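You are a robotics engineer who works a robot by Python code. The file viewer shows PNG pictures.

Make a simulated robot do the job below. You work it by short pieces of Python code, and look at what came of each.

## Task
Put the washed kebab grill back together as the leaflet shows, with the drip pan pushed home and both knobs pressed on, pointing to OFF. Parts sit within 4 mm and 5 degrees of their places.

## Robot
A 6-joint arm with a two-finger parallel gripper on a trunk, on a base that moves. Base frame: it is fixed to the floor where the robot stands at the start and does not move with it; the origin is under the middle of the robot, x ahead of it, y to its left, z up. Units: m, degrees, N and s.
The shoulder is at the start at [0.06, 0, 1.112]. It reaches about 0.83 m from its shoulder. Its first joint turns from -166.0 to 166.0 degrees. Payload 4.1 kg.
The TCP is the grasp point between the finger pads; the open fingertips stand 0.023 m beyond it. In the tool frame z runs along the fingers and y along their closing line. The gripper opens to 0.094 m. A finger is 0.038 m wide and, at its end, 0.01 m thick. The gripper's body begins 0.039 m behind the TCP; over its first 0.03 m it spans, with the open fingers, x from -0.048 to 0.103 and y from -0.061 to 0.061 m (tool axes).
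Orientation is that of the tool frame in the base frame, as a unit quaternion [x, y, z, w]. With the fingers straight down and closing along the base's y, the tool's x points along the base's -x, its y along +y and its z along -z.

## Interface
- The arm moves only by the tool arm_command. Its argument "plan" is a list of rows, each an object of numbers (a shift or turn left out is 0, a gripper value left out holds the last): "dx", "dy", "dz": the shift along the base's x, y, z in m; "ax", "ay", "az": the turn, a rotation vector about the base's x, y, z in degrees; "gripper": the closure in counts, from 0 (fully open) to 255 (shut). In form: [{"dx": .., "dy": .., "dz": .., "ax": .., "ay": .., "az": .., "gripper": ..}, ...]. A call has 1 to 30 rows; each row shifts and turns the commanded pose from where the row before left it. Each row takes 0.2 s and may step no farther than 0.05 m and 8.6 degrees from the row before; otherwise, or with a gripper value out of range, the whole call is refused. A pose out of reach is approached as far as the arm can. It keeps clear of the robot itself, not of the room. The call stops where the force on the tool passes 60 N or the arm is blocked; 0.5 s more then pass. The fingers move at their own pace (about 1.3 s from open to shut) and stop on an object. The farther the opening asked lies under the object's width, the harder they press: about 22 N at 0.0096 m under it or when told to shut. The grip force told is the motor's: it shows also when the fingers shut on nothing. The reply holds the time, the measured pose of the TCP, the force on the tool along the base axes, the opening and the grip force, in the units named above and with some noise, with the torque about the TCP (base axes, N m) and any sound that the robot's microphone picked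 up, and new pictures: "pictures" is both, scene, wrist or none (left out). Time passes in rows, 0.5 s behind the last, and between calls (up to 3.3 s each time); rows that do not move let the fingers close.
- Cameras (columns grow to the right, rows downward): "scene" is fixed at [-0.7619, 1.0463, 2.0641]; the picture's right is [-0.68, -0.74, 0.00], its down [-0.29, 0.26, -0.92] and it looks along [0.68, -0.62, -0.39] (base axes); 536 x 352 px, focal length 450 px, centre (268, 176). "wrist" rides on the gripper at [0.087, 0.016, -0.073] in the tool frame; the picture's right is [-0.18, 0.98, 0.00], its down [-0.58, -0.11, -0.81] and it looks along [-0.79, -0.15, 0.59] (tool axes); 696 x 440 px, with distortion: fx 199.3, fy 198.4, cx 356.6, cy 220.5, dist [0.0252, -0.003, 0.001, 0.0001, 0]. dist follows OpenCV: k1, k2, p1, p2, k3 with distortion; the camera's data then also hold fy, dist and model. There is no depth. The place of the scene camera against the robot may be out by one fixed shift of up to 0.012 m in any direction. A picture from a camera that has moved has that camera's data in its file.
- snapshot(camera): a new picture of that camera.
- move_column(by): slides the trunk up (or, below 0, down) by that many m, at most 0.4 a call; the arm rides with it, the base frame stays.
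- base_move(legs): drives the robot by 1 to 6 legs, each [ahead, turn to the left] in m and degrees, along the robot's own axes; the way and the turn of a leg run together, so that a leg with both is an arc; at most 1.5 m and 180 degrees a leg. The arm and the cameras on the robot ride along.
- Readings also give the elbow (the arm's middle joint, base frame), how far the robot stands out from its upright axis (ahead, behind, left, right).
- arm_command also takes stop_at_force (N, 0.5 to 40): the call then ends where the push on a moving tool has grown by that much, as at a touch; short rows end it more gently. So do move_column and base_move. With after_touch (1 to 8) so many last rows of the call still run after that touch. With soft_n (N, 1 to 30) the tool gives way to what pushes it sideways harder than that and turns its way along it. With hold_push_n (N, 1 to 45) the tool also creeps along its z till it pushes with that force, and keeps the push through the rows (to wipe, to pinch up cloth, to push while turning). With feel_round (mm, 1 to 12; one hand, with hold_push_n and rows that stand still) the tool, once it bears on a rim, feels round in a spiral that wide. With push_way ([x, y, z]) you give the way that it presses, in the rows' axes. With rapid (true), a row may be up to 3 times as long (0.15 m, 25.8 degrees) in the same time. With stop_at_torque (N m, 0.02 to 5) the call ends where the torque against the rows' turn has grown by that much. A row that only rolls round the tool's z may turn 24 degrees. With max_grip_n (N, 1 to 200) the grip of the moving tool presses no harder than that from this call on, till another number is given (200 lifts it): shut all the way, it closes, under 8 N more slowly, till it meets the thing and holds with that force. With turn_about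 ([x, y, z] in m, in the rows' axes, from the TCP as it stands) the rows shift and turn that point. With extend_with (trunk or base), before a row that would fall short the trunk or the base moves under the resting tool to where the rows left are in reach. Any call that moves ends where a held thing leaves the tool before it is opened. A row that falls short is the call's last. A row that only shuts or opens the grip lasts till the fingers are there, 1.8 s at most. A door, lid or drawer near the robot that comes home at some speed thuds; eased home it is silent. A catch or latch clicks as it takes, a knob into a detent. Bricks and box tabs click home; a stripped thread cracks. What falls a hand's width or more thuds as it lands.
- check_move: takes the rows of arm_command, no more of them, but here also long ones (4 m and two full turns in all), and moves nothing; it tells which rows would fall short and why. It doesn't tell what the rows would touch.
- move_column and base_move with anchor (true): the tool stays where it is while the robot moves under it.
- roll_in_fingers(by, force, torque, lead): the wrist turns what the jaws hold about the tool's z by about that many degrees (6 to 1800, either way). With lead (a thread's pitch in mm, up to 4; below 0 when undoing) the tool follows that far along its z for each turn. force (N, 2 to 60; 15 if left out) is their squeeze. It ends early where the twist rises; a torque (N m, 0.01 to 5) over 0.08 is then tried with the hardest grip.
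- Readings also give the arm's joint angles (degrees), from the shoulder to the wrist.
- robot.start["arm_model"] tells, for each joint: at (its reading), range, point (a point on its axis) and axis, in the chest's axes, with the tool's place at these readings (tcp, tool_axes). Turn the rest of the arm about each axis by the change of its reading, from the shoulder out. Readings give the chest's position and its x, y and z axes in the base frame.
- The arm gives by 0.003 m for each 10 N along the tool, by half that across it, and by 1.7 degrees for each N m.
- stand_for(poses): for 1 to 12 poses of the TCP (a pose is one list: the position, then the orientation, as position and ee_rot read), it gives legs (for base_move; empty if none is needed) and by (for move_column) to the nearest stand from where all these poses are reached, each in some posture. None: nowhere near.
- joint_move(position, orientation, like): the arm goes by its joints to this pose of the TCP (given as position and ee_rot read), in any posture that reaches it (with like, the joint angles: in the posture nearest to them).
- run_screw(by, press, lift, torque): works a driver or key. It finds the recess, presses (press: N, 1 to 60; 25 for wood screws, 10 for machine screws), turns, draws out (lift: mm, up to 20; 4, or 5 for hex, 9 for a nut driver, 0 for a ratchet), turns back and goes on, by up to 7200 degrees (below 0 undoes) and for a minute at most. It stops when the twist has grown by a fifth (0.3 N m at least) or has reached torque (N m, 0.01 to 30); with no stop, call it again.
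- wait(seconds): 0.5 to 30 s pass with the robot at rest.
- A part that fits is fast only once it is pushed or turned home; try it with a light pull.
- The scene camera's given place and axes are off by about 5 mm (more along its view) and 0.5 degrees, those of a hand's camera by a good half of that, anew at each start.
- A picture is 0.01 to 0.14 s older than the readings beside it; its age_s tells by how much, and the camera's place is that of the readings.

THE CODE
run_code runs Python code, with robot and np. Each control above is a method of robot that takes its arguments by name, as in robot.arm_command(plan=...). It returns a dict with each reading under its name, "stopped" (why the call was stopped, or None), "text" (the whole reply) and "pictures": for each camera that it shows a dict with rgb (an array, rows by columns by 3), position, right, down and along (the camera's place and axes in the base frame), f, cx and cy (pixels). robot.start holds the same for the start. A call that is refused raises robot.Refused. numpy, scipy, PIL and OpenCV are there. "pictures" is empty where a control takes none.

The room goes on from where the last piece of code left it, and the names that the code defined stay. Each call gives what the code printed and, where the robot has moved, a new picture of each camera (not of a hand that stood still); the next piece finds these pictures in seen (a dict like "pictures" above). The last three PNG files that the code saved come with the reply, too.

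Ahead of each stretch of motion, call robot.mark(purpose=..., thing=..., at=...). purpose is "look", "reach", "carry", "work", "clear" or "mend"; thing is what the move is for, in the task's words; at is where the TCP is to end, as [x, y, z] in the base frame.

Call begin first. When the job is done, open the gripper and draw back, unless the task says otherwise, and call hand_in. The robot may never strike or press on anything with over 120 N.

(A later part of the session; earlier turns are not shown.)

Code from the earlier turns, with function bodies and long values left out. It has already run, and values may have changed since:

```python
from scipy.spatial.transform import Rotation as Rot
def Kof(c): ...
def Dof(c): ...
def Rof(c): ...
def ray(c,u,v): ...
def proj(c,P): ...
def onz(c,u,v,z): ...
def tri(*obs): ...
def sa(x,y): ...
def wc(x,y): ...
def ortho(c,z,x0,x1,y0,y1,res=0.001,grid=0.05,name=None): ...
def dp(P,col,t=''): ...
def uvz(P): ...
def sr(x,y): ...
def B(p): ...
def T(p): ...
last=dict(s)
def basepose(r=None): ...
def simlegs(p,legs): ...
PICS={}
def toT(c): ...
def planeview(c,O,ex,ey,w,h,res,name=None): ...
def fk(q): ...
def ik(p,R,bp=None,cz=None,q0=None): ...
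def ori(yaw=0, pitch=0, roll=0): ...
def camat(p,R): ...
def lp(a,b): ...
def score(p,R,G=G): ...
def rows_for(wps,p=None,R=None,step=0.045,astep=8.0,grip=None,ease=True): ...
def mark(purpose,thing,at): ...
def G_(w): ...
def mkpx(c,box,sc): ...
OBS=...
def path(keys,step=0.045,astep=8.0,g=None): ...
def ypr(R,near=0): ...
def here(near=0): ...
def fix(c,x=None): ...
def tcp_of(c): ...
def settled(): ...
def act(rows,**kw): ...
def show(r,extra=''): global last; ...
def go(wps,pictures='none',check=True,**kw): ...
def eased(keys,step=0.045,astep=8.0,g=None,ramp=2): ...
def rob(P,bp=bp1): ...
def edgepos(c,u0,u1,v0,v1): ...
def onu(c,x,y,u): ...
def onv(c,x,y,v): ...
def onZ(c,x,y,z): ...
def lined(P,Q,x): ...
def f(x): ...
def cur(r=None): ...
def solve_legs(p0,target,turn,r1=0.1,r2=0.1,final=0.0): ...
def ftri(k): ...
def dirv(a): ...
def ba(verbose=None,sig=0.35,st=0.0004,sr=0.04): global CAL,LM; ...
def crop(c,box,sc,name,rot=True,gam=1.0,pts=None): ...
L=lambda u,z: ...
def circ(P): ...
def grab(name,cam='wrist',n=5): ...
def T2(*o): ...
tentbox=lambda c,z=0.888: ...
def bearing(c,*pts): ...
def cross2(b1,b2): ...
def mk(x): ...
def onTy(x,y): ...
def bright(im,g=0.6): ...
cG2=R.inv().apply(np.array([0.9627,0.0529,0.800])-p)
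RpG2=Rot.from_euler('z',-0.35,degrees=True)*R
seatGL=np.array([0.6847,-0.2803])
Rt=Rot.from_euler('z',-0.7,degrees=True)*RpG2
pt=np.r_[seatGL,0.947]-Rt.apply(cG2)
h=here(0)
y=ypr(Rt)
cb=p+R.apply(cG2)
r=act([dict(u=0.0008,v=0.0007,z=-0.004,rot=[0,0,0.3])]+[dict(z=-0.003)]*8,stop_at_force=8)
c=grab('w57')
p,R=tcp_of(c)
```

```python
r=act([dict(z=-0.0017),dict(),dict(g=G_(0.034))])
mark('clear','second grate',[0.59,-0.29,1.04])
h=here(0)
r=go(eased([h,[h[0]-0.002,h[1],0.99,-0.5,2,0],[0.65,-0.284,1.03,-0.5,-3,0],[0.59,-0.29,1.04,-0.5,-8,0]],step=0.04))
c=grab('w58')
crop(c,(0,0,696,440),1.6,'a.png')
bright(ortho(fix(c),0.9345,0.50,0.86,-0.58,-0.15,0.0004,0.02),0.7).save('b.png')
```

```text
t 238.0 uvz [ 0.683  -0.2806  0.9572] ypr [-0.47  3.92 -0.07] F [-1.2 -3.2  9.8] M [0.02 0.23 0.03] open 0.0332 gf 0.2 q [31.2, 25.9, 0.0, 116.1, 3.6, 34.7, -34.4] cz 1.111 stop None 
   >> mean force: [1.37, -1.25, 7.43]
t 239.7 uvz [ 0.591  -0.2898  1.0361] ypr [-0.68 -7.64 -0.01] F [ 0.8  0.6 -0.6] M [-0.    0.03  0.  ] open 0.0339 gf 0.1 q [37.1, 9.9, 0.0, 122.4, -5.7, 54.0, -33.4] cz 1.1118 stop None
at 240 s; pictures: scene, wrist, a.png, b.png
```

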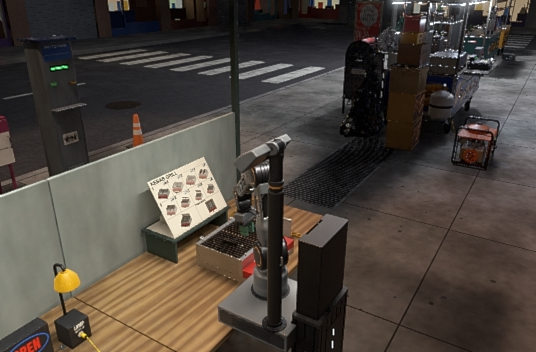

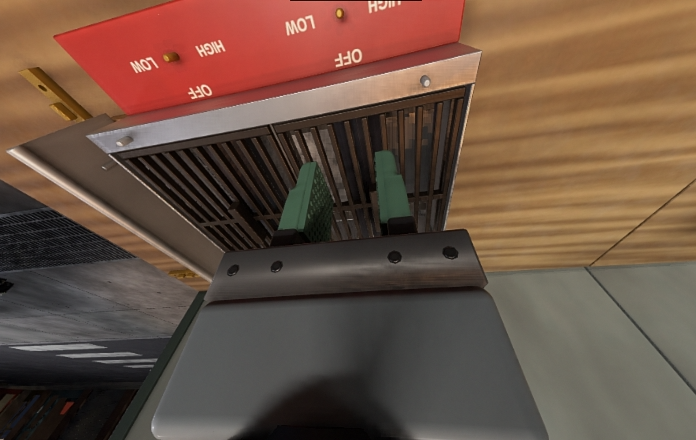

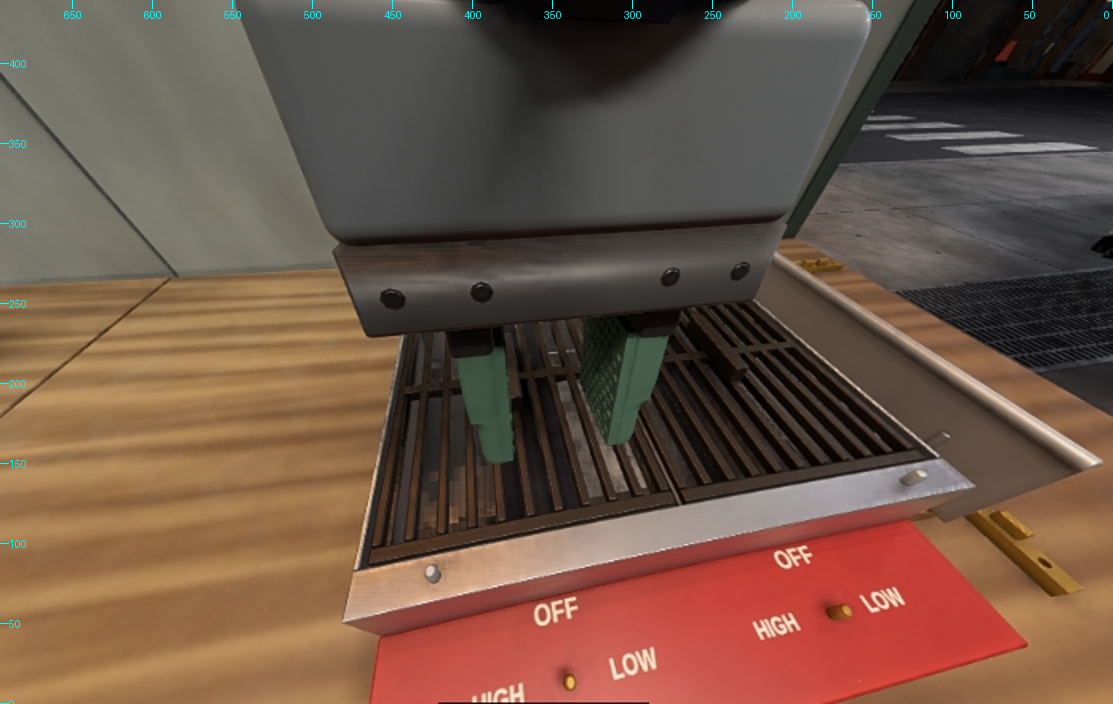

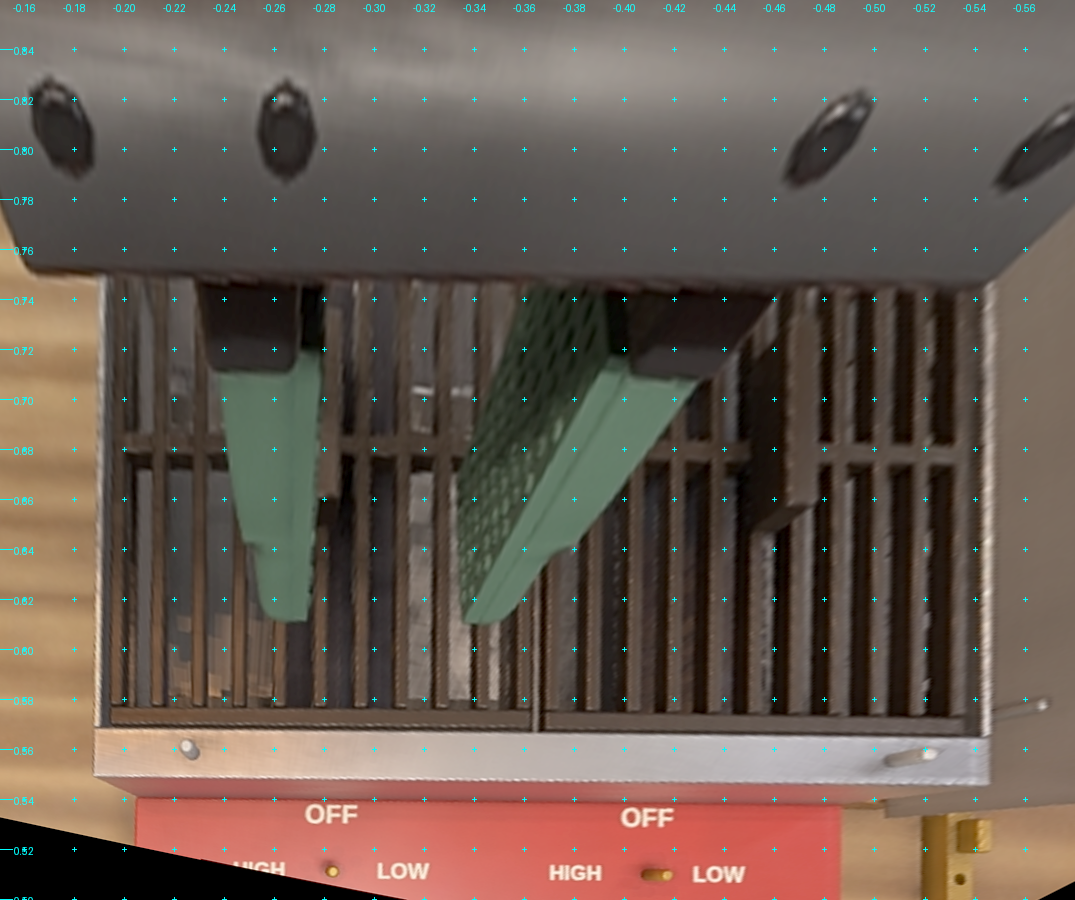

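```python
c=PICS['w58']
ortho(fix(c),0.9345,0.535,0.585,-0.26,-0.18,0.0001,0.005).save('a.png')
ortho(fix(c),0.811,0.47,0.57,-0.76,-0.66,0.00013,0.01).save('b.png')
ortho(fix(c),0.9345,0.535,0.585,-0.56,-0.48,0.0001,0.005).save('c.png')
print(c['position'],list(OBS.keys()))
```

```text
[ 0.5146 -0.2708  1.1208] ['rimFR', 'rimFRin', 'rimBR', 'rimBL', 'rimBLin', 'pinFRtop', 'jetRtop', 'jetLtop', 'bpinRtop', 'bpinLtop', 'barBL', 'rimpinBR', 'midribB', 'redBR', 'panFarL', 'panHandle', 'guardTopNear', 'guardBotNear', 'strip1holeFar', 'strip1holeNear', 'strip1farL', 'tableFR', 'redFLtop', 'redFLbot', 'bodyFLbot', 'rimFL', 'redBL', 'A_collar', 'A_eye', 'rimpinBL', 'B_collar', 'shelfFL', 'A_h1L', 'A_h1R', 'sockL', 'sockR', 'strip2holeR', 'pinFLtop', 'spindleLtop']
at 240 s; pictures: a.png, b.png, c.png
```

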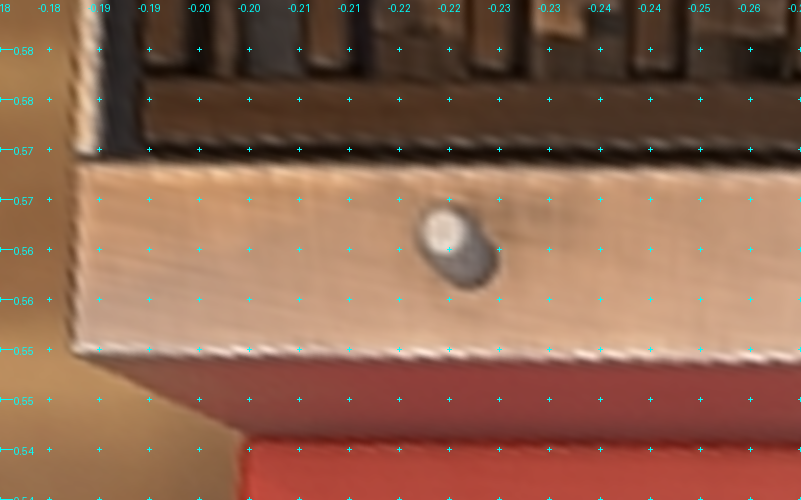

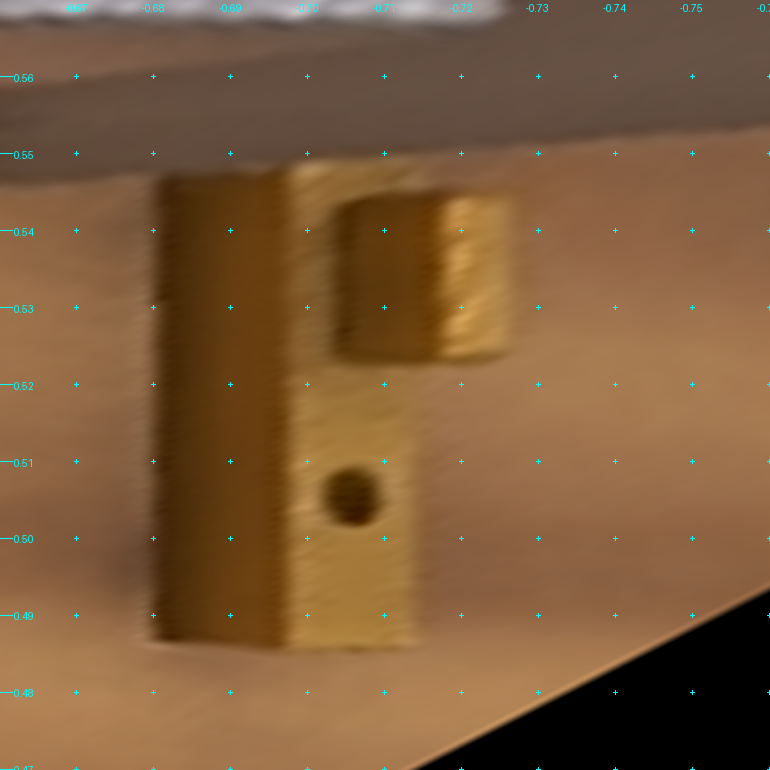

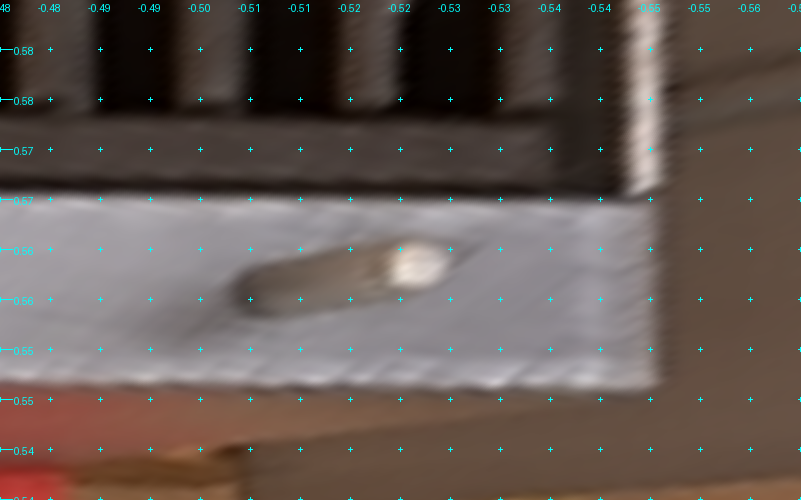

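```python
f=crop(c,(20,0,200,130),5,'a.png')
print('red corner',onZ(c,54.5,36.5,0.883), 'guard bottom',ftri('guardBotNear'),ftri('guardTopNear'))
print(last['text'])
p0=basepose(); print(p0)
L0=[[-0.19,-45]]
p1=simlegs(p0,L0); print(p1)
tgt=np.array([0.305-0.16*np.cos(np.radians(15)),-0.69-0.16*np.sin(np.radians(15)),15])
L=L0+solve_legs(p1,tgt,-45,r1=0.08,r2=0.03); print(L,simlegs(p0,L))
bp=np.array([0.305,-0.69,15])
for nm,pp,RR in [('s1',[0.645,-0.7067,0.824],ori(0,0,0)),('s2',[0.987,-0.83,0.824],ori(-90,0,0)),('s2',[0.987,-0.83,0.824],ori(-90,0,4)),('s2',[0.987,-0.83,0.824],ori(-90,0,-4)),('back',[0.81,-0.37,0.96],ori(-90.7)),('front',[0.557,-0.368,0.96],ori(-90.7)),('front',[0.557,-0.368,0.96],ori(89.3)),('kR',[0.51,-0.448,0.92],ori(0,5)),('kL',[0.512,-0.288,0.92],ori(0,5))]:
    print(nm,ik(pp,RR,bp,1.112,[0,45,0,80,0,50,0]))
```

```text
red corner [ 0.4788 -0.5423  0.883 ] guard bottom (array([ 0.543 , -0.6327,  0.8336]), [[-0.4, -0.2], [-0.3, -0.3], [0.3, 0.0]]) (array([ 0.5436, -0.6382,  0.9356]), [[0.4, 0.7], [-0.5, -0.3], [-0.2, -0.2]])
clock: 239.7
position: [0.648, -0.1157, 1.0361]
ee_rot: [-0.133, 0.989, -0.009, -0.066]
contact_force: [0.6, 0.8, -0.6]
wrist_torque: [-0.01, 0.03, 0.0]
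opening: 0.0339
grip_force: 0.1
joint angles: [37.1, 9.9, 0.0, 122.4, -5.7, 54.0, -33.4]
elbow: [0.4169, -0.0065, 1.4134]
joints allow a turn about the tool's z of: [200.0, -140.0]
trunk travel left (down, up): [-0.542, 0.048]
robot x, y, heading: [0.2752, 0.009, 15.7]
stands out: [0.406, 0.261, 0.276, 0.273]
chest position: [0.276, 0.0091, 1.1118]
chest axes: [[0.9642, 0.2651, -0.0001], [-0.2651, 0.9642, 0.0001], [0.0002, -0.0001, 1.0]]
[ 0.2678 -0.0673 -0.6268]
[  0.0975   0.0054 -45.6268]
[[-0.19, -45], [0.0629, -45.05], [0.6506, 0.0], [0.0553, 105.67]] [ 0.1504 -0.7314 14.9932]
s1 (array([ 21.5,  38.4,   0. , 137.3,  -0.1,   4.3,  -6.5]), 0.0)
s2 (array([29. , 91.3,  0. , 16.4,  0. , 72.3, 76. ]), 0.0)
s2 (array([29.3, 81.9,  0. , 34.8,  1.1, 59.4, 75.2]), 0.0)
s2 (array([28.7, 93.1,  0. , 12.8, -1. , 76.4, 76.5]), 8.7)
back (array([-19.3,  45.3,   0. ,  80.8,   0. ,  53.9, 125. ]), 0.0)
front (array([-42.7,  20. ,   0. , 125.2,  -0. ,  34.8, 148.4]), 0.0)
front (array([-42.7,  20. ,   0. , 125.2,  -0. ,  34.8, -31.6]), 0.0)
kR (array([-44.9,  15.5,   0. , 145.6, -15. ,  17. ,  74.1]), 0.0)
kL (array([-55.9,  31.7,   0. , 115.3,  -9. ,  31.8,  78.5]), 0.0)
at 240 s; pictures: a.png
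```

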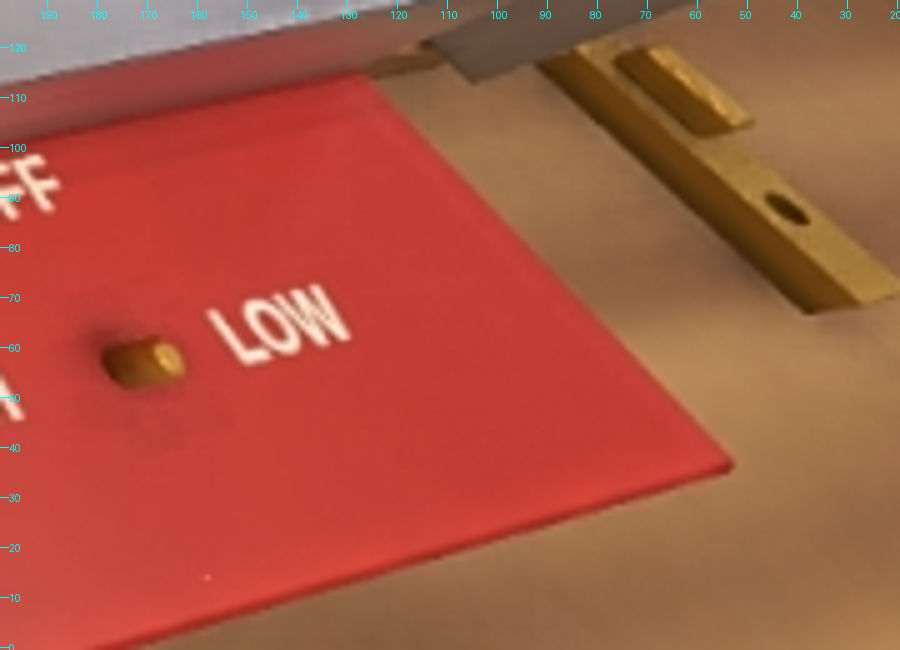

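```python
mark('reach','first skewer rest',[0.645,-0.7067,0.824])
r=robot.base_move(legs=L); show(r); print(basepose())
c=grab('w59')
crop(c,(0,0,696,440),1.6,'a.png')
```

```text
t 251.8 uvz [ 0.5181 -0.8615  1.0374] ypr [14.44 -7.73 -0.04] F [-0.3 -0.6  0.5] M [ 0.02 -0.01 -0.01] open 0.0339 gf 0.1 q [37.0, 10.1, 0.0, 122.3, -5.8, 54.0, -33.2] cz 1.1118 stop None 
[ 0.1466 -0.7332 14.5913]
at 252 s; pictures: scene, wrist, a.png
```

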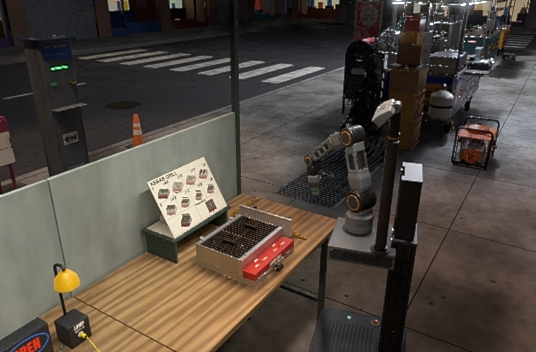

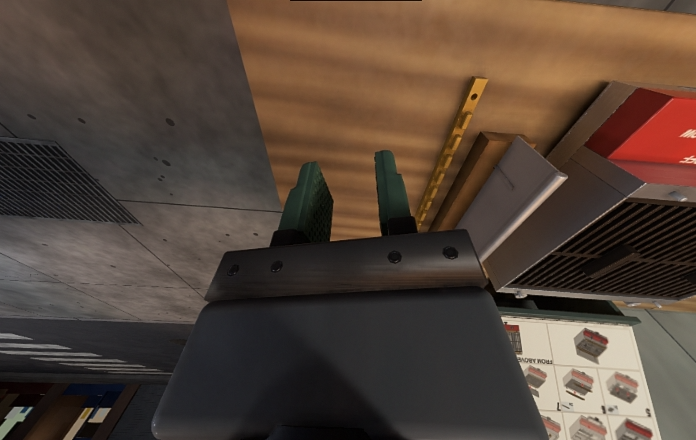

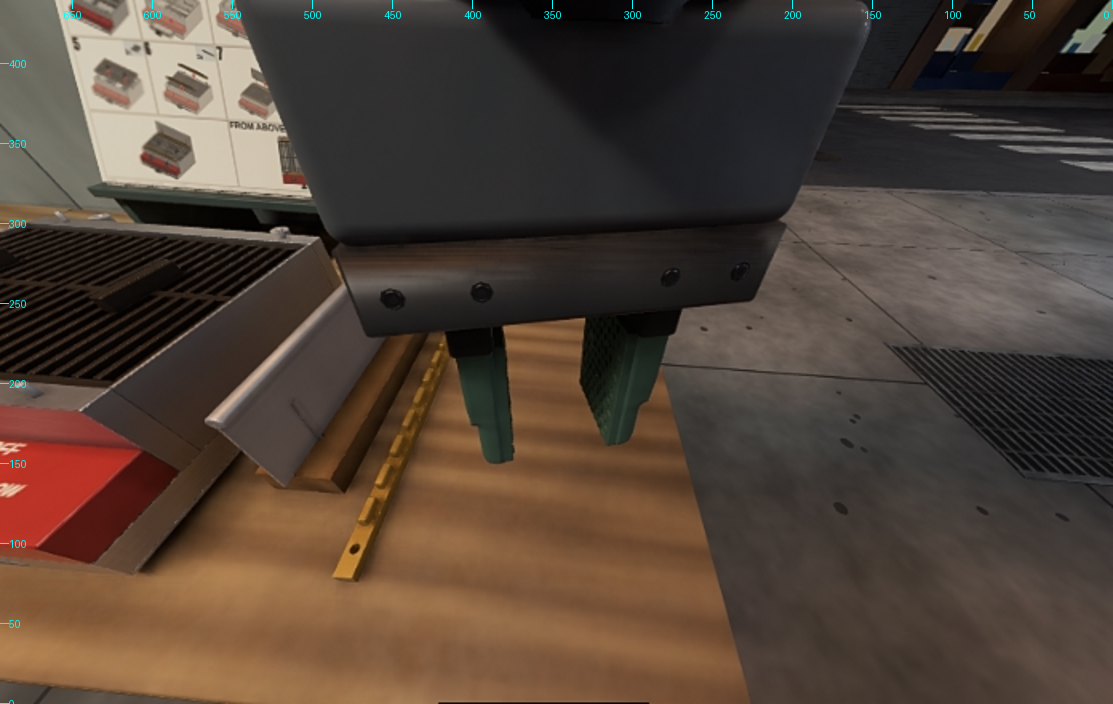

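```python
c=PICS['w59']
bright(ortho(fix(c),0.812,0.44,0.82,-0.78,-0.54,0.0004,0.02),0.8).save('a.png')
crop(c,(440,90,640,300),5,'b.png',gam=0.8)
print(simlegs(basepose(),[[0.162,0]]))
```

```text
[ 0.3034 -0.6924 14.5913]
at 252 s; pictures: a.png, b.png
```

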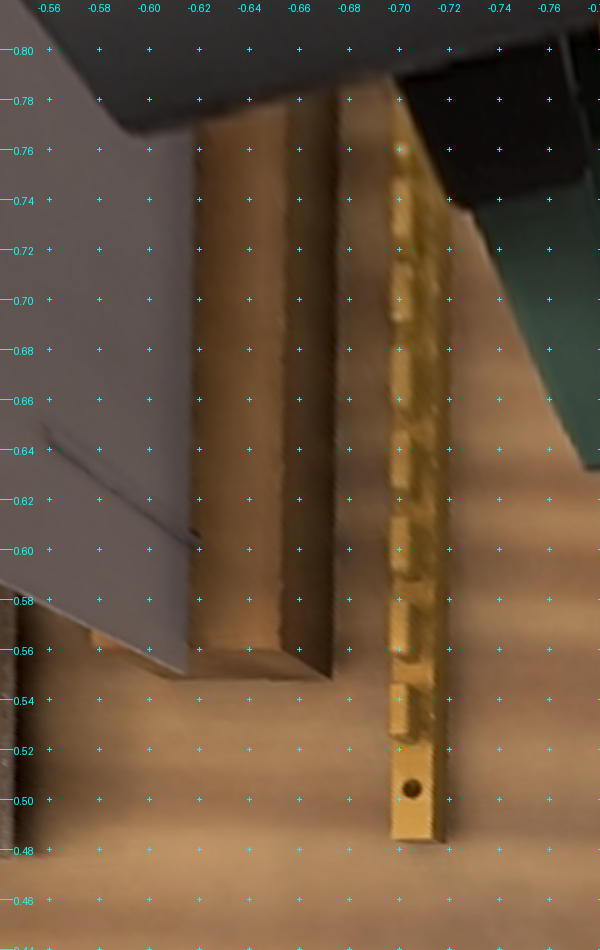

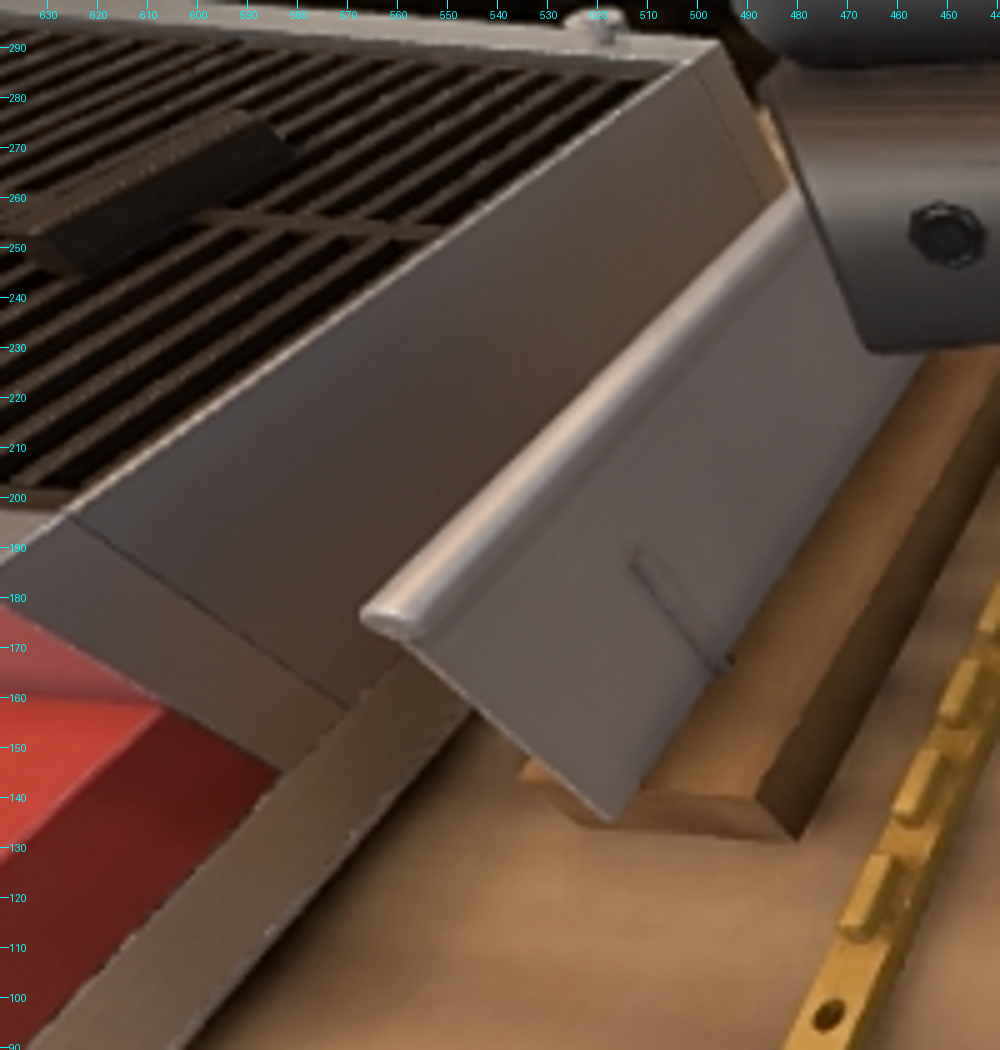

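```python
r=robot.base_move(legs=[[0.162,0]]); show(r); print(basepose())
c=grab('w60')
crop(c,(0,0,696,440),1.6,'a.png')
bright(ortho(fix(c),0.812,0.58,1.06,-1.03,-0.58,0.0005,0.02),0.8).save('b.png')
```

```text
t 253.5 uvz [ 0.6756 -0.8212  1.0371] ypr [14.59 -7.82  0.12] F [ 1.1 -0.5  0.2] M [0.03 0.03 0.01] open 0.0339 gf 0.1 q [37.0, 10.1, 0.0, 122.3, -5.8, 54.0, -33.2] cz 1.1113 stop None 
[ 0.305  -0.6919 14.6169]
at 253 s; pictures: scene, wrist, a.png, b.png
```

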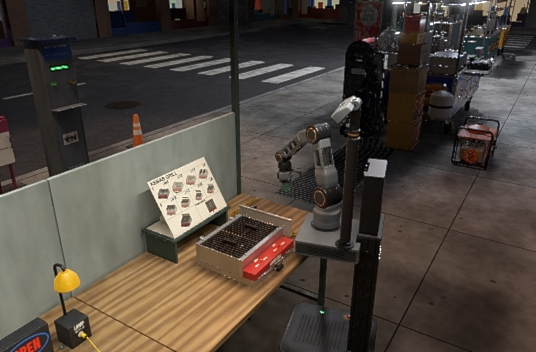

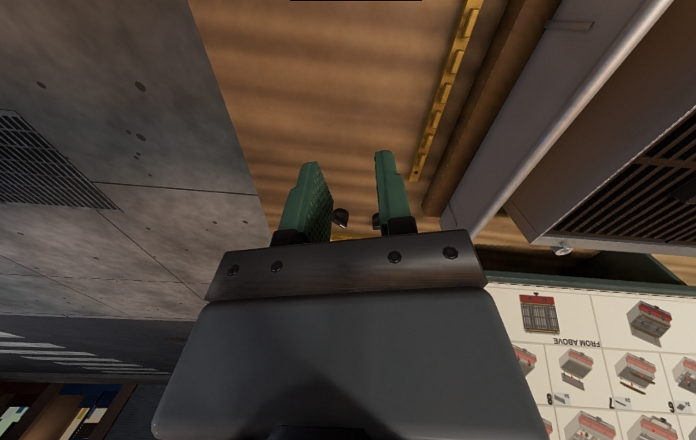

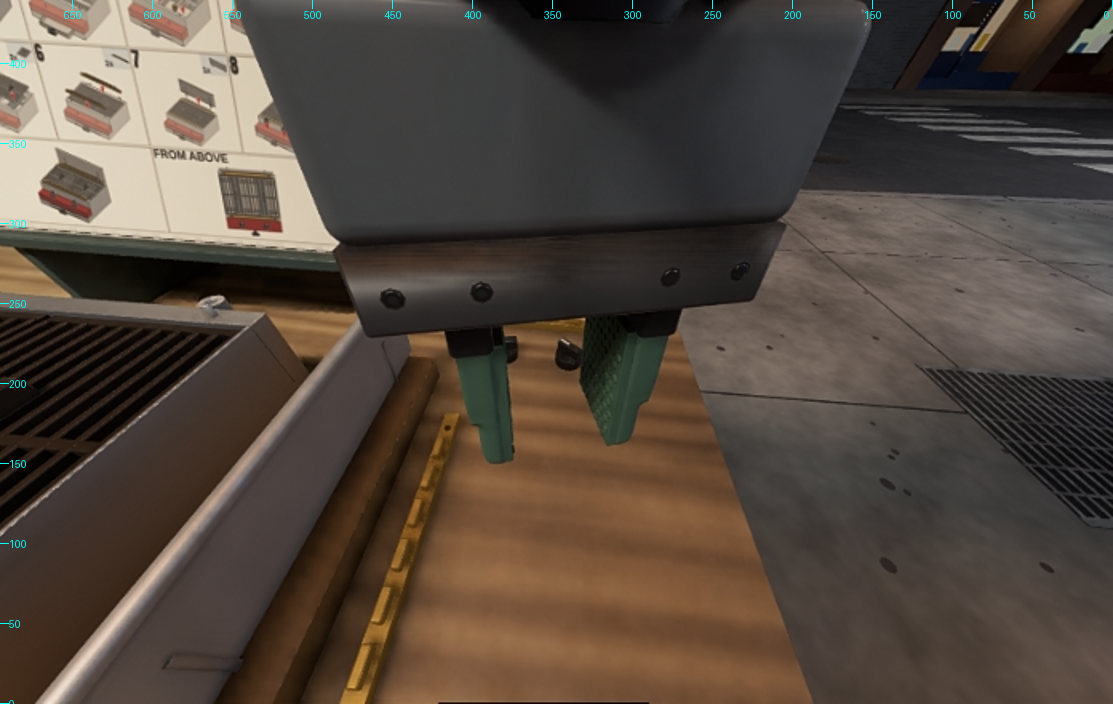

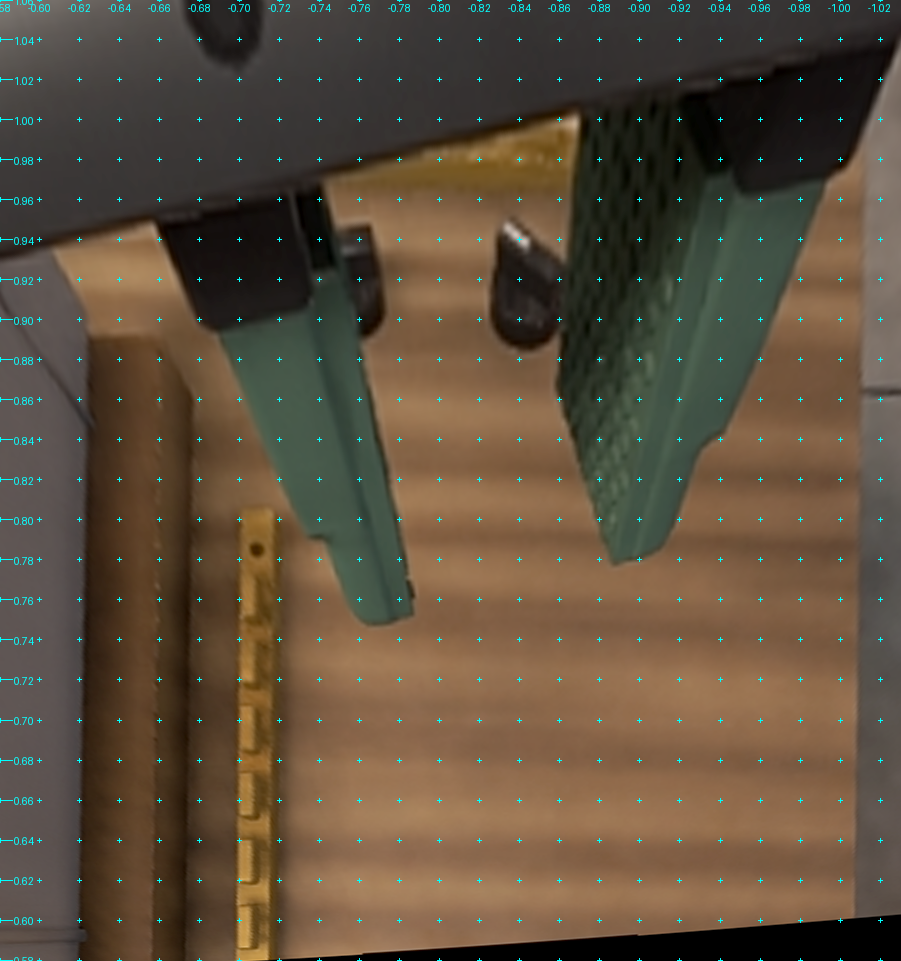

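```python
r=go(eased([here(0),[0.655,-0.74,0.98,3,-6.5,0],[0.646,-0.7075,0.905,-0.75,-6,0]],g=G_(0.027)))
c=grab('w61'); print(here(0))
crop(c,(0,0,696,440),1.6,'a.png')
bright(ortho(fix(c),0.812,0.54,0.84,-0.78,-0.62,0.0003,0.02),0.8).save('b.png')
bright(ortho(fix(c),0.935,0.54,0.74,-0.74,-0.58,0.0003,0.02),0.8).save('c.png')
```

```text
t 255.2 uvz [ 0.6471 -0.7073  0.9052] ypr [-0.46 -6.03 -0.1 ] F [ 0.1 -0.  -0.1] M [-0.01  0.    0.02] open 0.0266 gf 0.0 q [20.5, 23.0, 0.0, 137.2, -1.7, 25.8, -3.9] cz 1.1113 stop None 
[np.float64(0.6452336310918533), np.float64(-0.7069431667907081), np.float64(0.9029800259460026), np.float64(-0.38033753477069443), np.float64(-6.111715339996335), np.float64(-0.09016699136004194)]
at 255 s; pictures: scene, wrist, a.png, b.png, c.png
```

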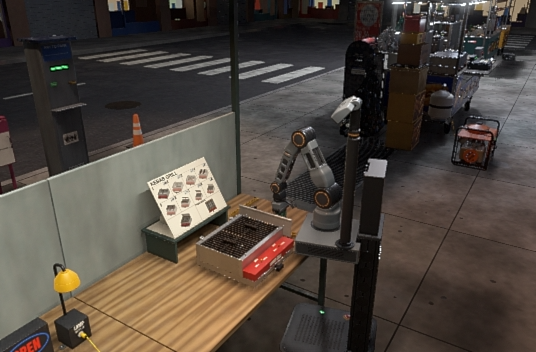

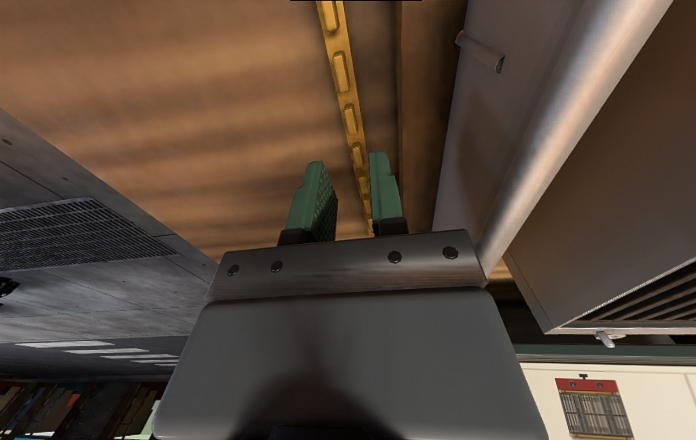

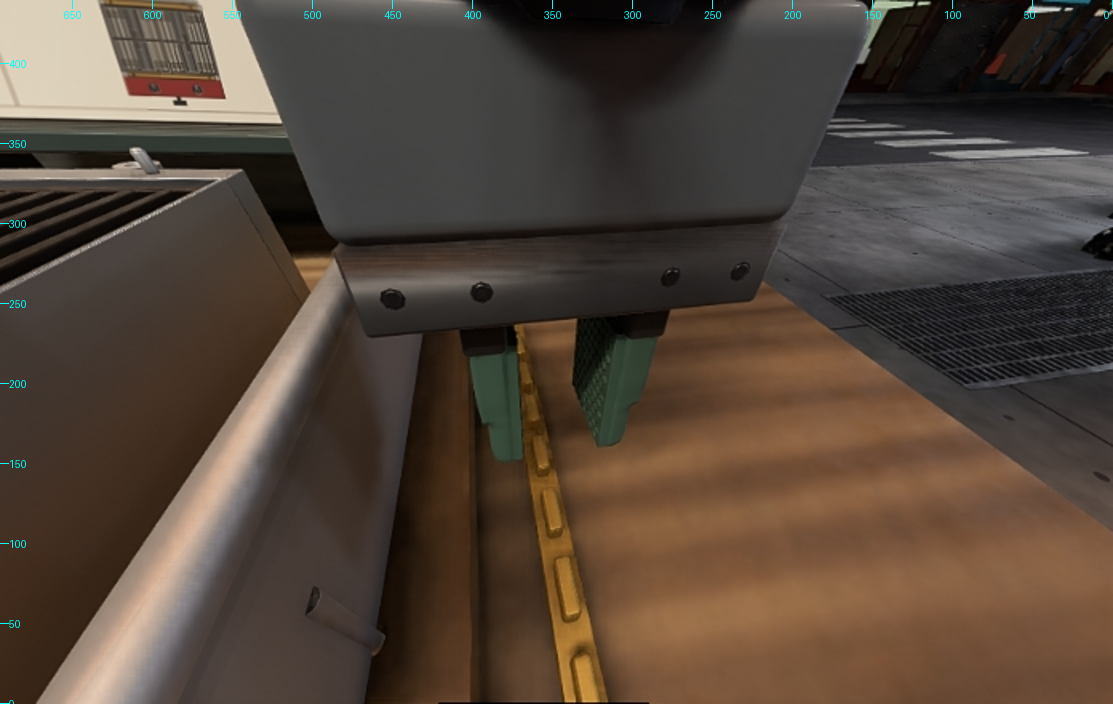

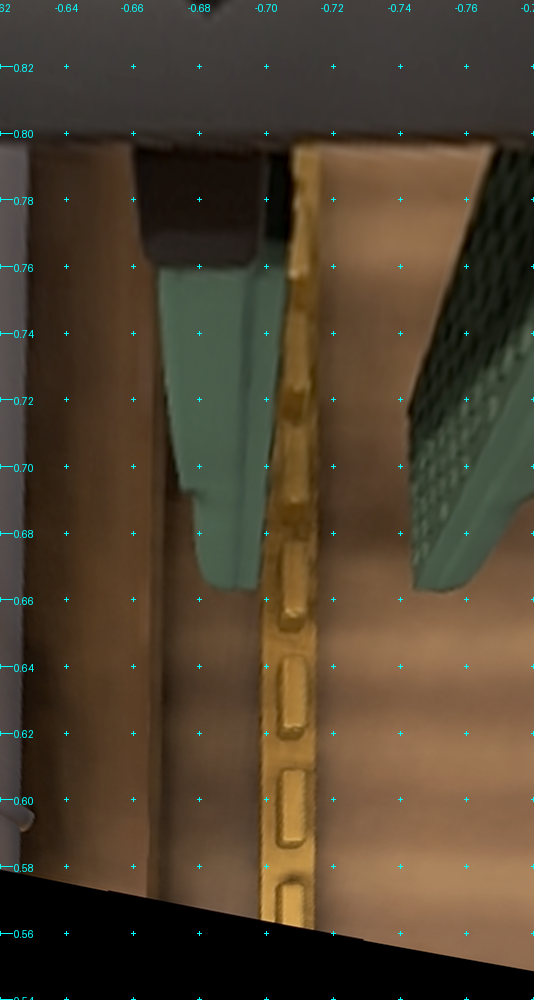

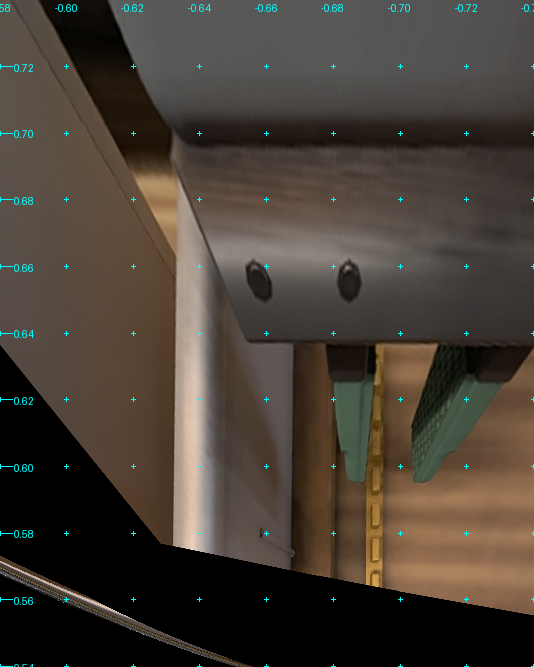

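```python
r=go([([0.6463,-0.7068,0.826],ori(-0.45,-6,0),dict(step=0.005))],stop_at_force=6)
print(here(0))
c=grab('w62')
crop(c,(200,0,520,260),3,'a.png')
bright(ortho(fix(c),0.812,0.54,0.76,-0.76,-0.65,0.0002,0.01),0.8).save('b.png')
```

```text
t 258.8 uvz [ 0.6492 -0.7073  0.8287] ypr [-0.45 -5.9  -0.  ] F [0.2 0.4 0.7] M [-0.02 -0.01  0.  ] open 0.0266 gf 0.2 q [20.4, 38.5, 0.0, 133.4, -2.9, 13.9, -2.6] cz 1.1113 stop None 
[np.float64(0.6488491290021821), np.float64(-0.7067968738785274), np.float64(0.8284230048823887), np.float64(-0.3871495224890237), np.float64(-6.058738487053899), np.float64(0.013056556259494683)]
at 259 s; pictures: scene, wrist, a.png, b.png
```

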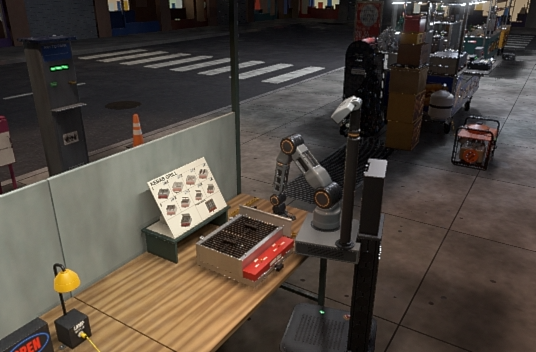

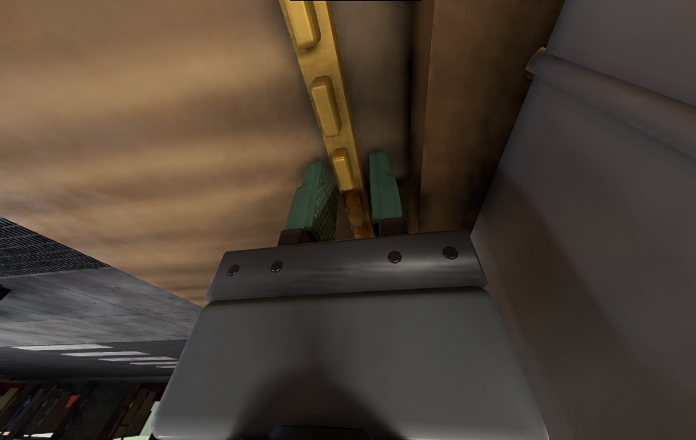

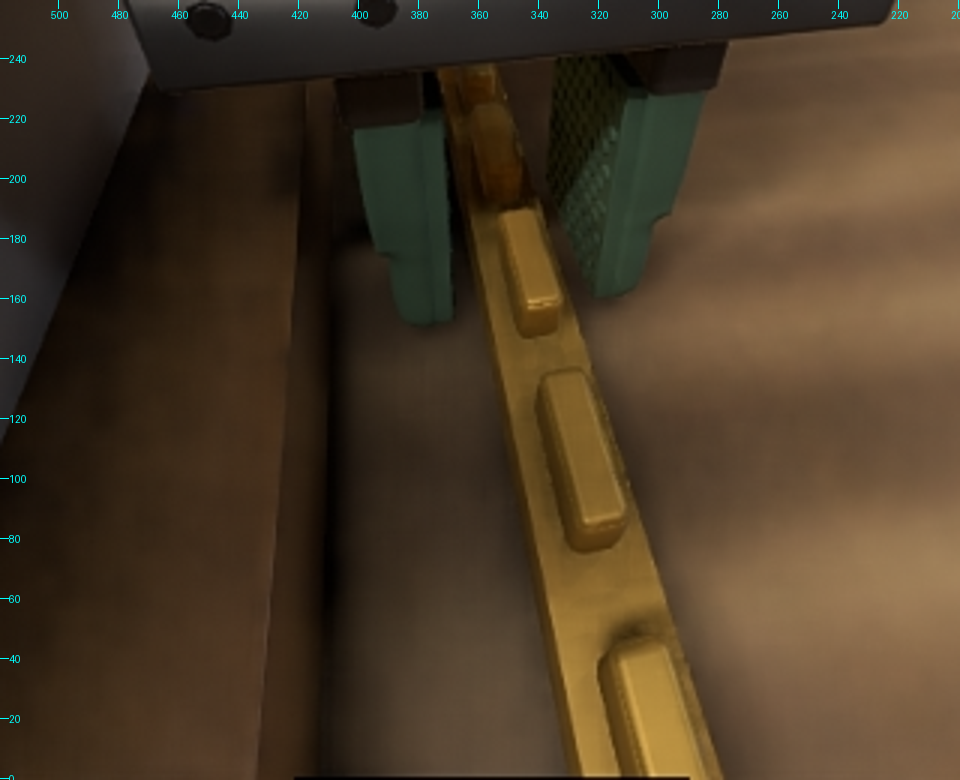

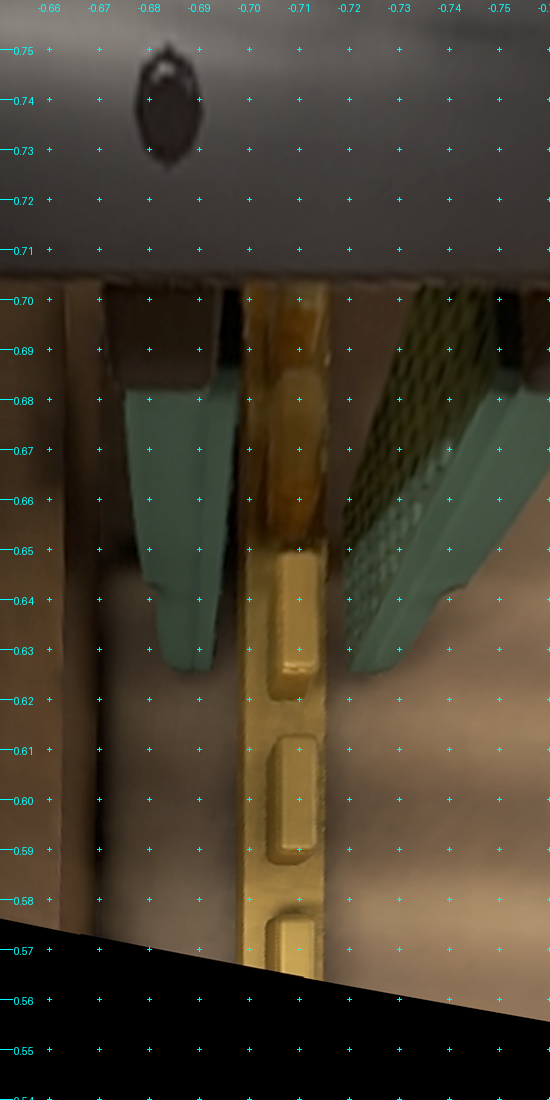

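```python
r=act([dict(z=-0.0028)],stop_at_force=4)
print(here(0))
r=act([dict(g=255)])
c=grab('w63'); print(here(0))
crop(c,(200,0,520,260),3,'a.png')
bright(ortho(fix(c),0.812,0.55,0.71,-0.74,-0.67,0.00015,0.01),0.8).save('b.png')
```

```text
t 259.4 uvz [ 0.6483 -0.7057  0.8248] ypr [-0.45 -5.9  -0.  ] F [ 0.5 -0.4 -0.1] M [-0.03  0.01  0.02] open 0.0266 gf 0.1 q [20.4, 39.1, 0.0, 133.2, -2.9, 13.6, -2.5] cz 1.1113 stop None 
[np.float64(0.6474217764136381), np.float64(-0.7055538360946491), np.float64(0.8260131270936094), np.float64(-0.3102310664284052), np.float64(-5.998324985059981), np.float64(-0.01128416749559744)]
t 260.2 uvz [ 0.6485 -0.7083  0.8261] ypr [-0.81 -6.01 -0.01] F [ 0.4 -0.   0.2] M [0.04 0.02 0.03] open 0.0155 gf 22.3 q [20.6, 39.1, 0.0, 133.1, -2.7, 13.7, -2.5] cz 1.1113 stop None 
   >> mean force: [-0.2, -0.27, -0.25]
[np.float64(0.6484824543643388), np.float64(-0.7071154778337473), np.float64(0.8253248920241272), np.float64(-0.7777452411454764), np.float64(-5.982666824068415), np.float64(0.02270881163306924)]
at 260 s; pictures: scene, wrist, a.png, b.png
```

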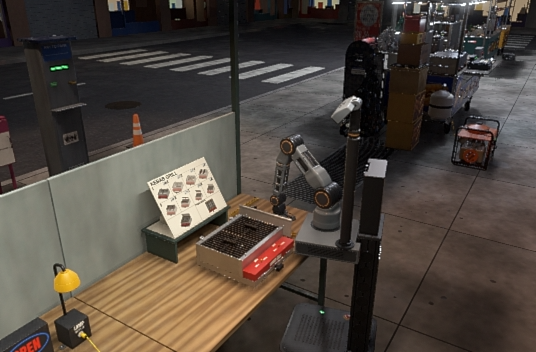

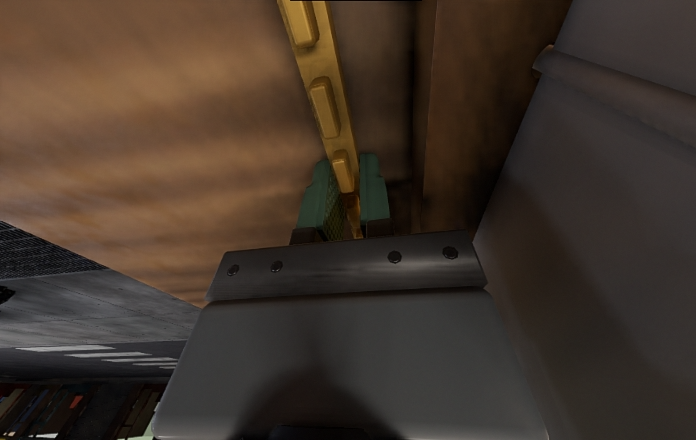

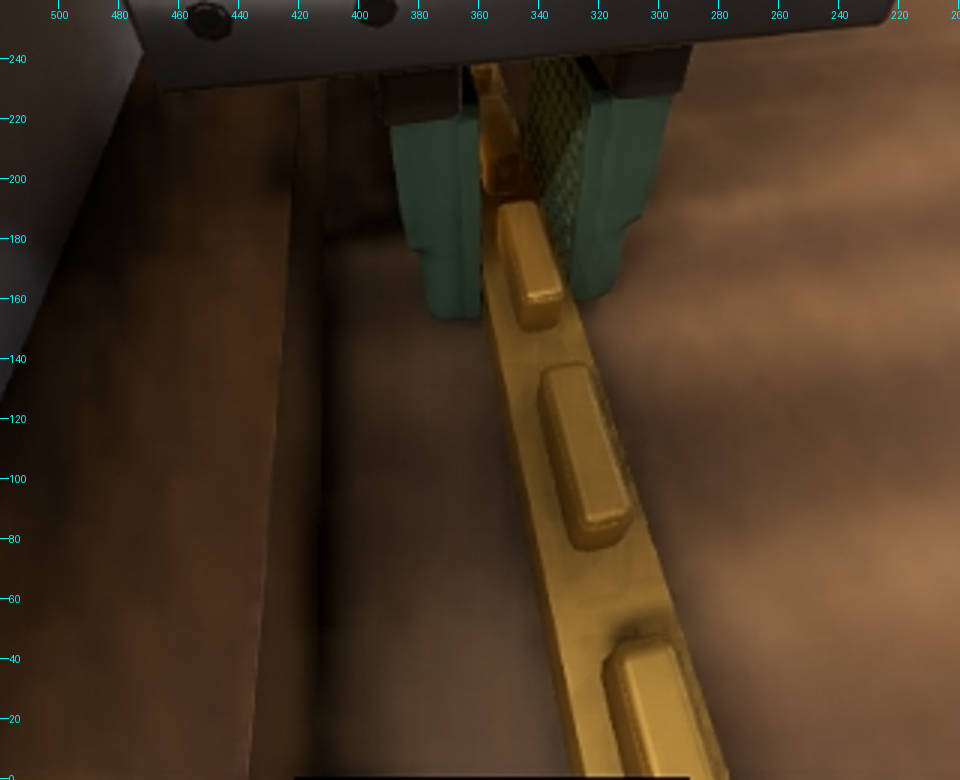

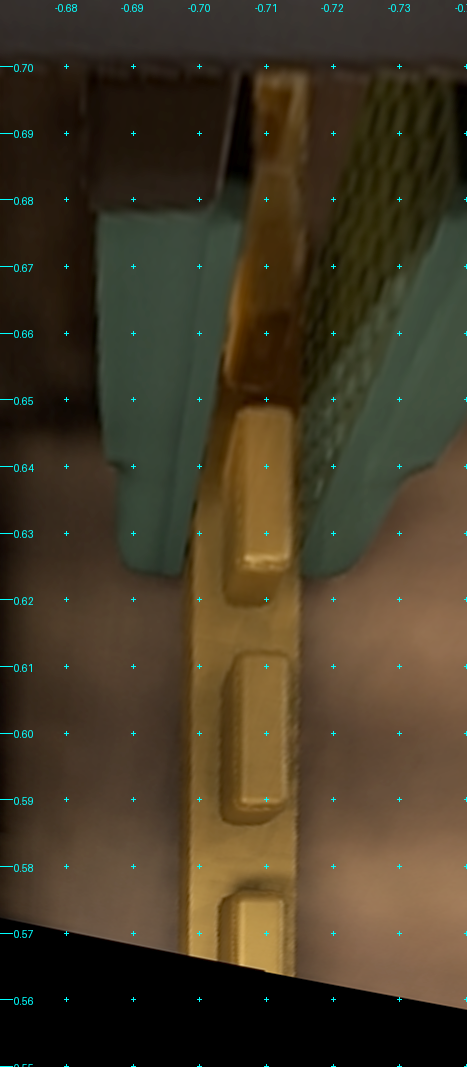

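```python
p,R=tcp_of(PICS['w63'])
cS=R.inv().apply(np.array([0.6462,-0.7073,0.812])-p); RpS=Rot.from_euler('z',0.75,degrees=True)*R
print(cS,ypr(RpS))
pinFL=np.array([0.5590,-0.2270]); pinFR=np.array([0.5559,-0.5062]); midF=(pinFL+pinFR)/2
yawF=np.degrees(np.arctan2(*(pinFL-pinFR)[::-1])); print(midF,yawF)
RtF=Rot.from_euler('z',yawF,degrees=True)*RpS
ptF=np.r_[midF,0.9345+0.012]-RtF.apply(cS); print(ptF,ypr(RtF))
mark('carry','first skewer rest',ptF)
h=here(0); y0=h[3:]; y1=ypr(RtF)
r=go([(np.array(h[:3])+[0,0,0.005],None,dict(step=0.005)),(np.array(h[:3])+[0.008,0,0.013],None,dict(step=0.012))]+[(np.array(h[:3])+[0.008,0,0.013],None)]*0)
c=grab('w64'); print(np.abs(c['rgb'][0:190,290:345].astype(float)-PICS['w63']['rgb'][0:190,290:345]).mean())
crop(c,(200,0,520,260),3,'a.png')
```

```text
[ 0.0009 -0.0002  0.0135] [np.float64(-0.027745241145480767), np.float64(-5.982666824068415), np.float64(0.02270881163307895)]
[ 0.5575 -0.3666] 89.36386239913915
[ 0.5573 -0.3643  0.9598] [np.float64(89.33611715799366), np.float64(-5.982666824068415), np.float64(0.022708811633084643)]
t 261.1 uvz [ 0.6576 -0.7091  0.8387] ypr [-0.93 -5.9  -0.03] F [ 0.1 -0.  -3.1] M [-0.02 -0.   -0.01] open 0.0155 gf 21.9 q [20.4, 37.0, 0.0, 132.4, -2.3, 16.6, -2.7] cz 1.1112 stop None 
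5.318819776714514
at 261 s; pictures: scene, wrist, a.png
```

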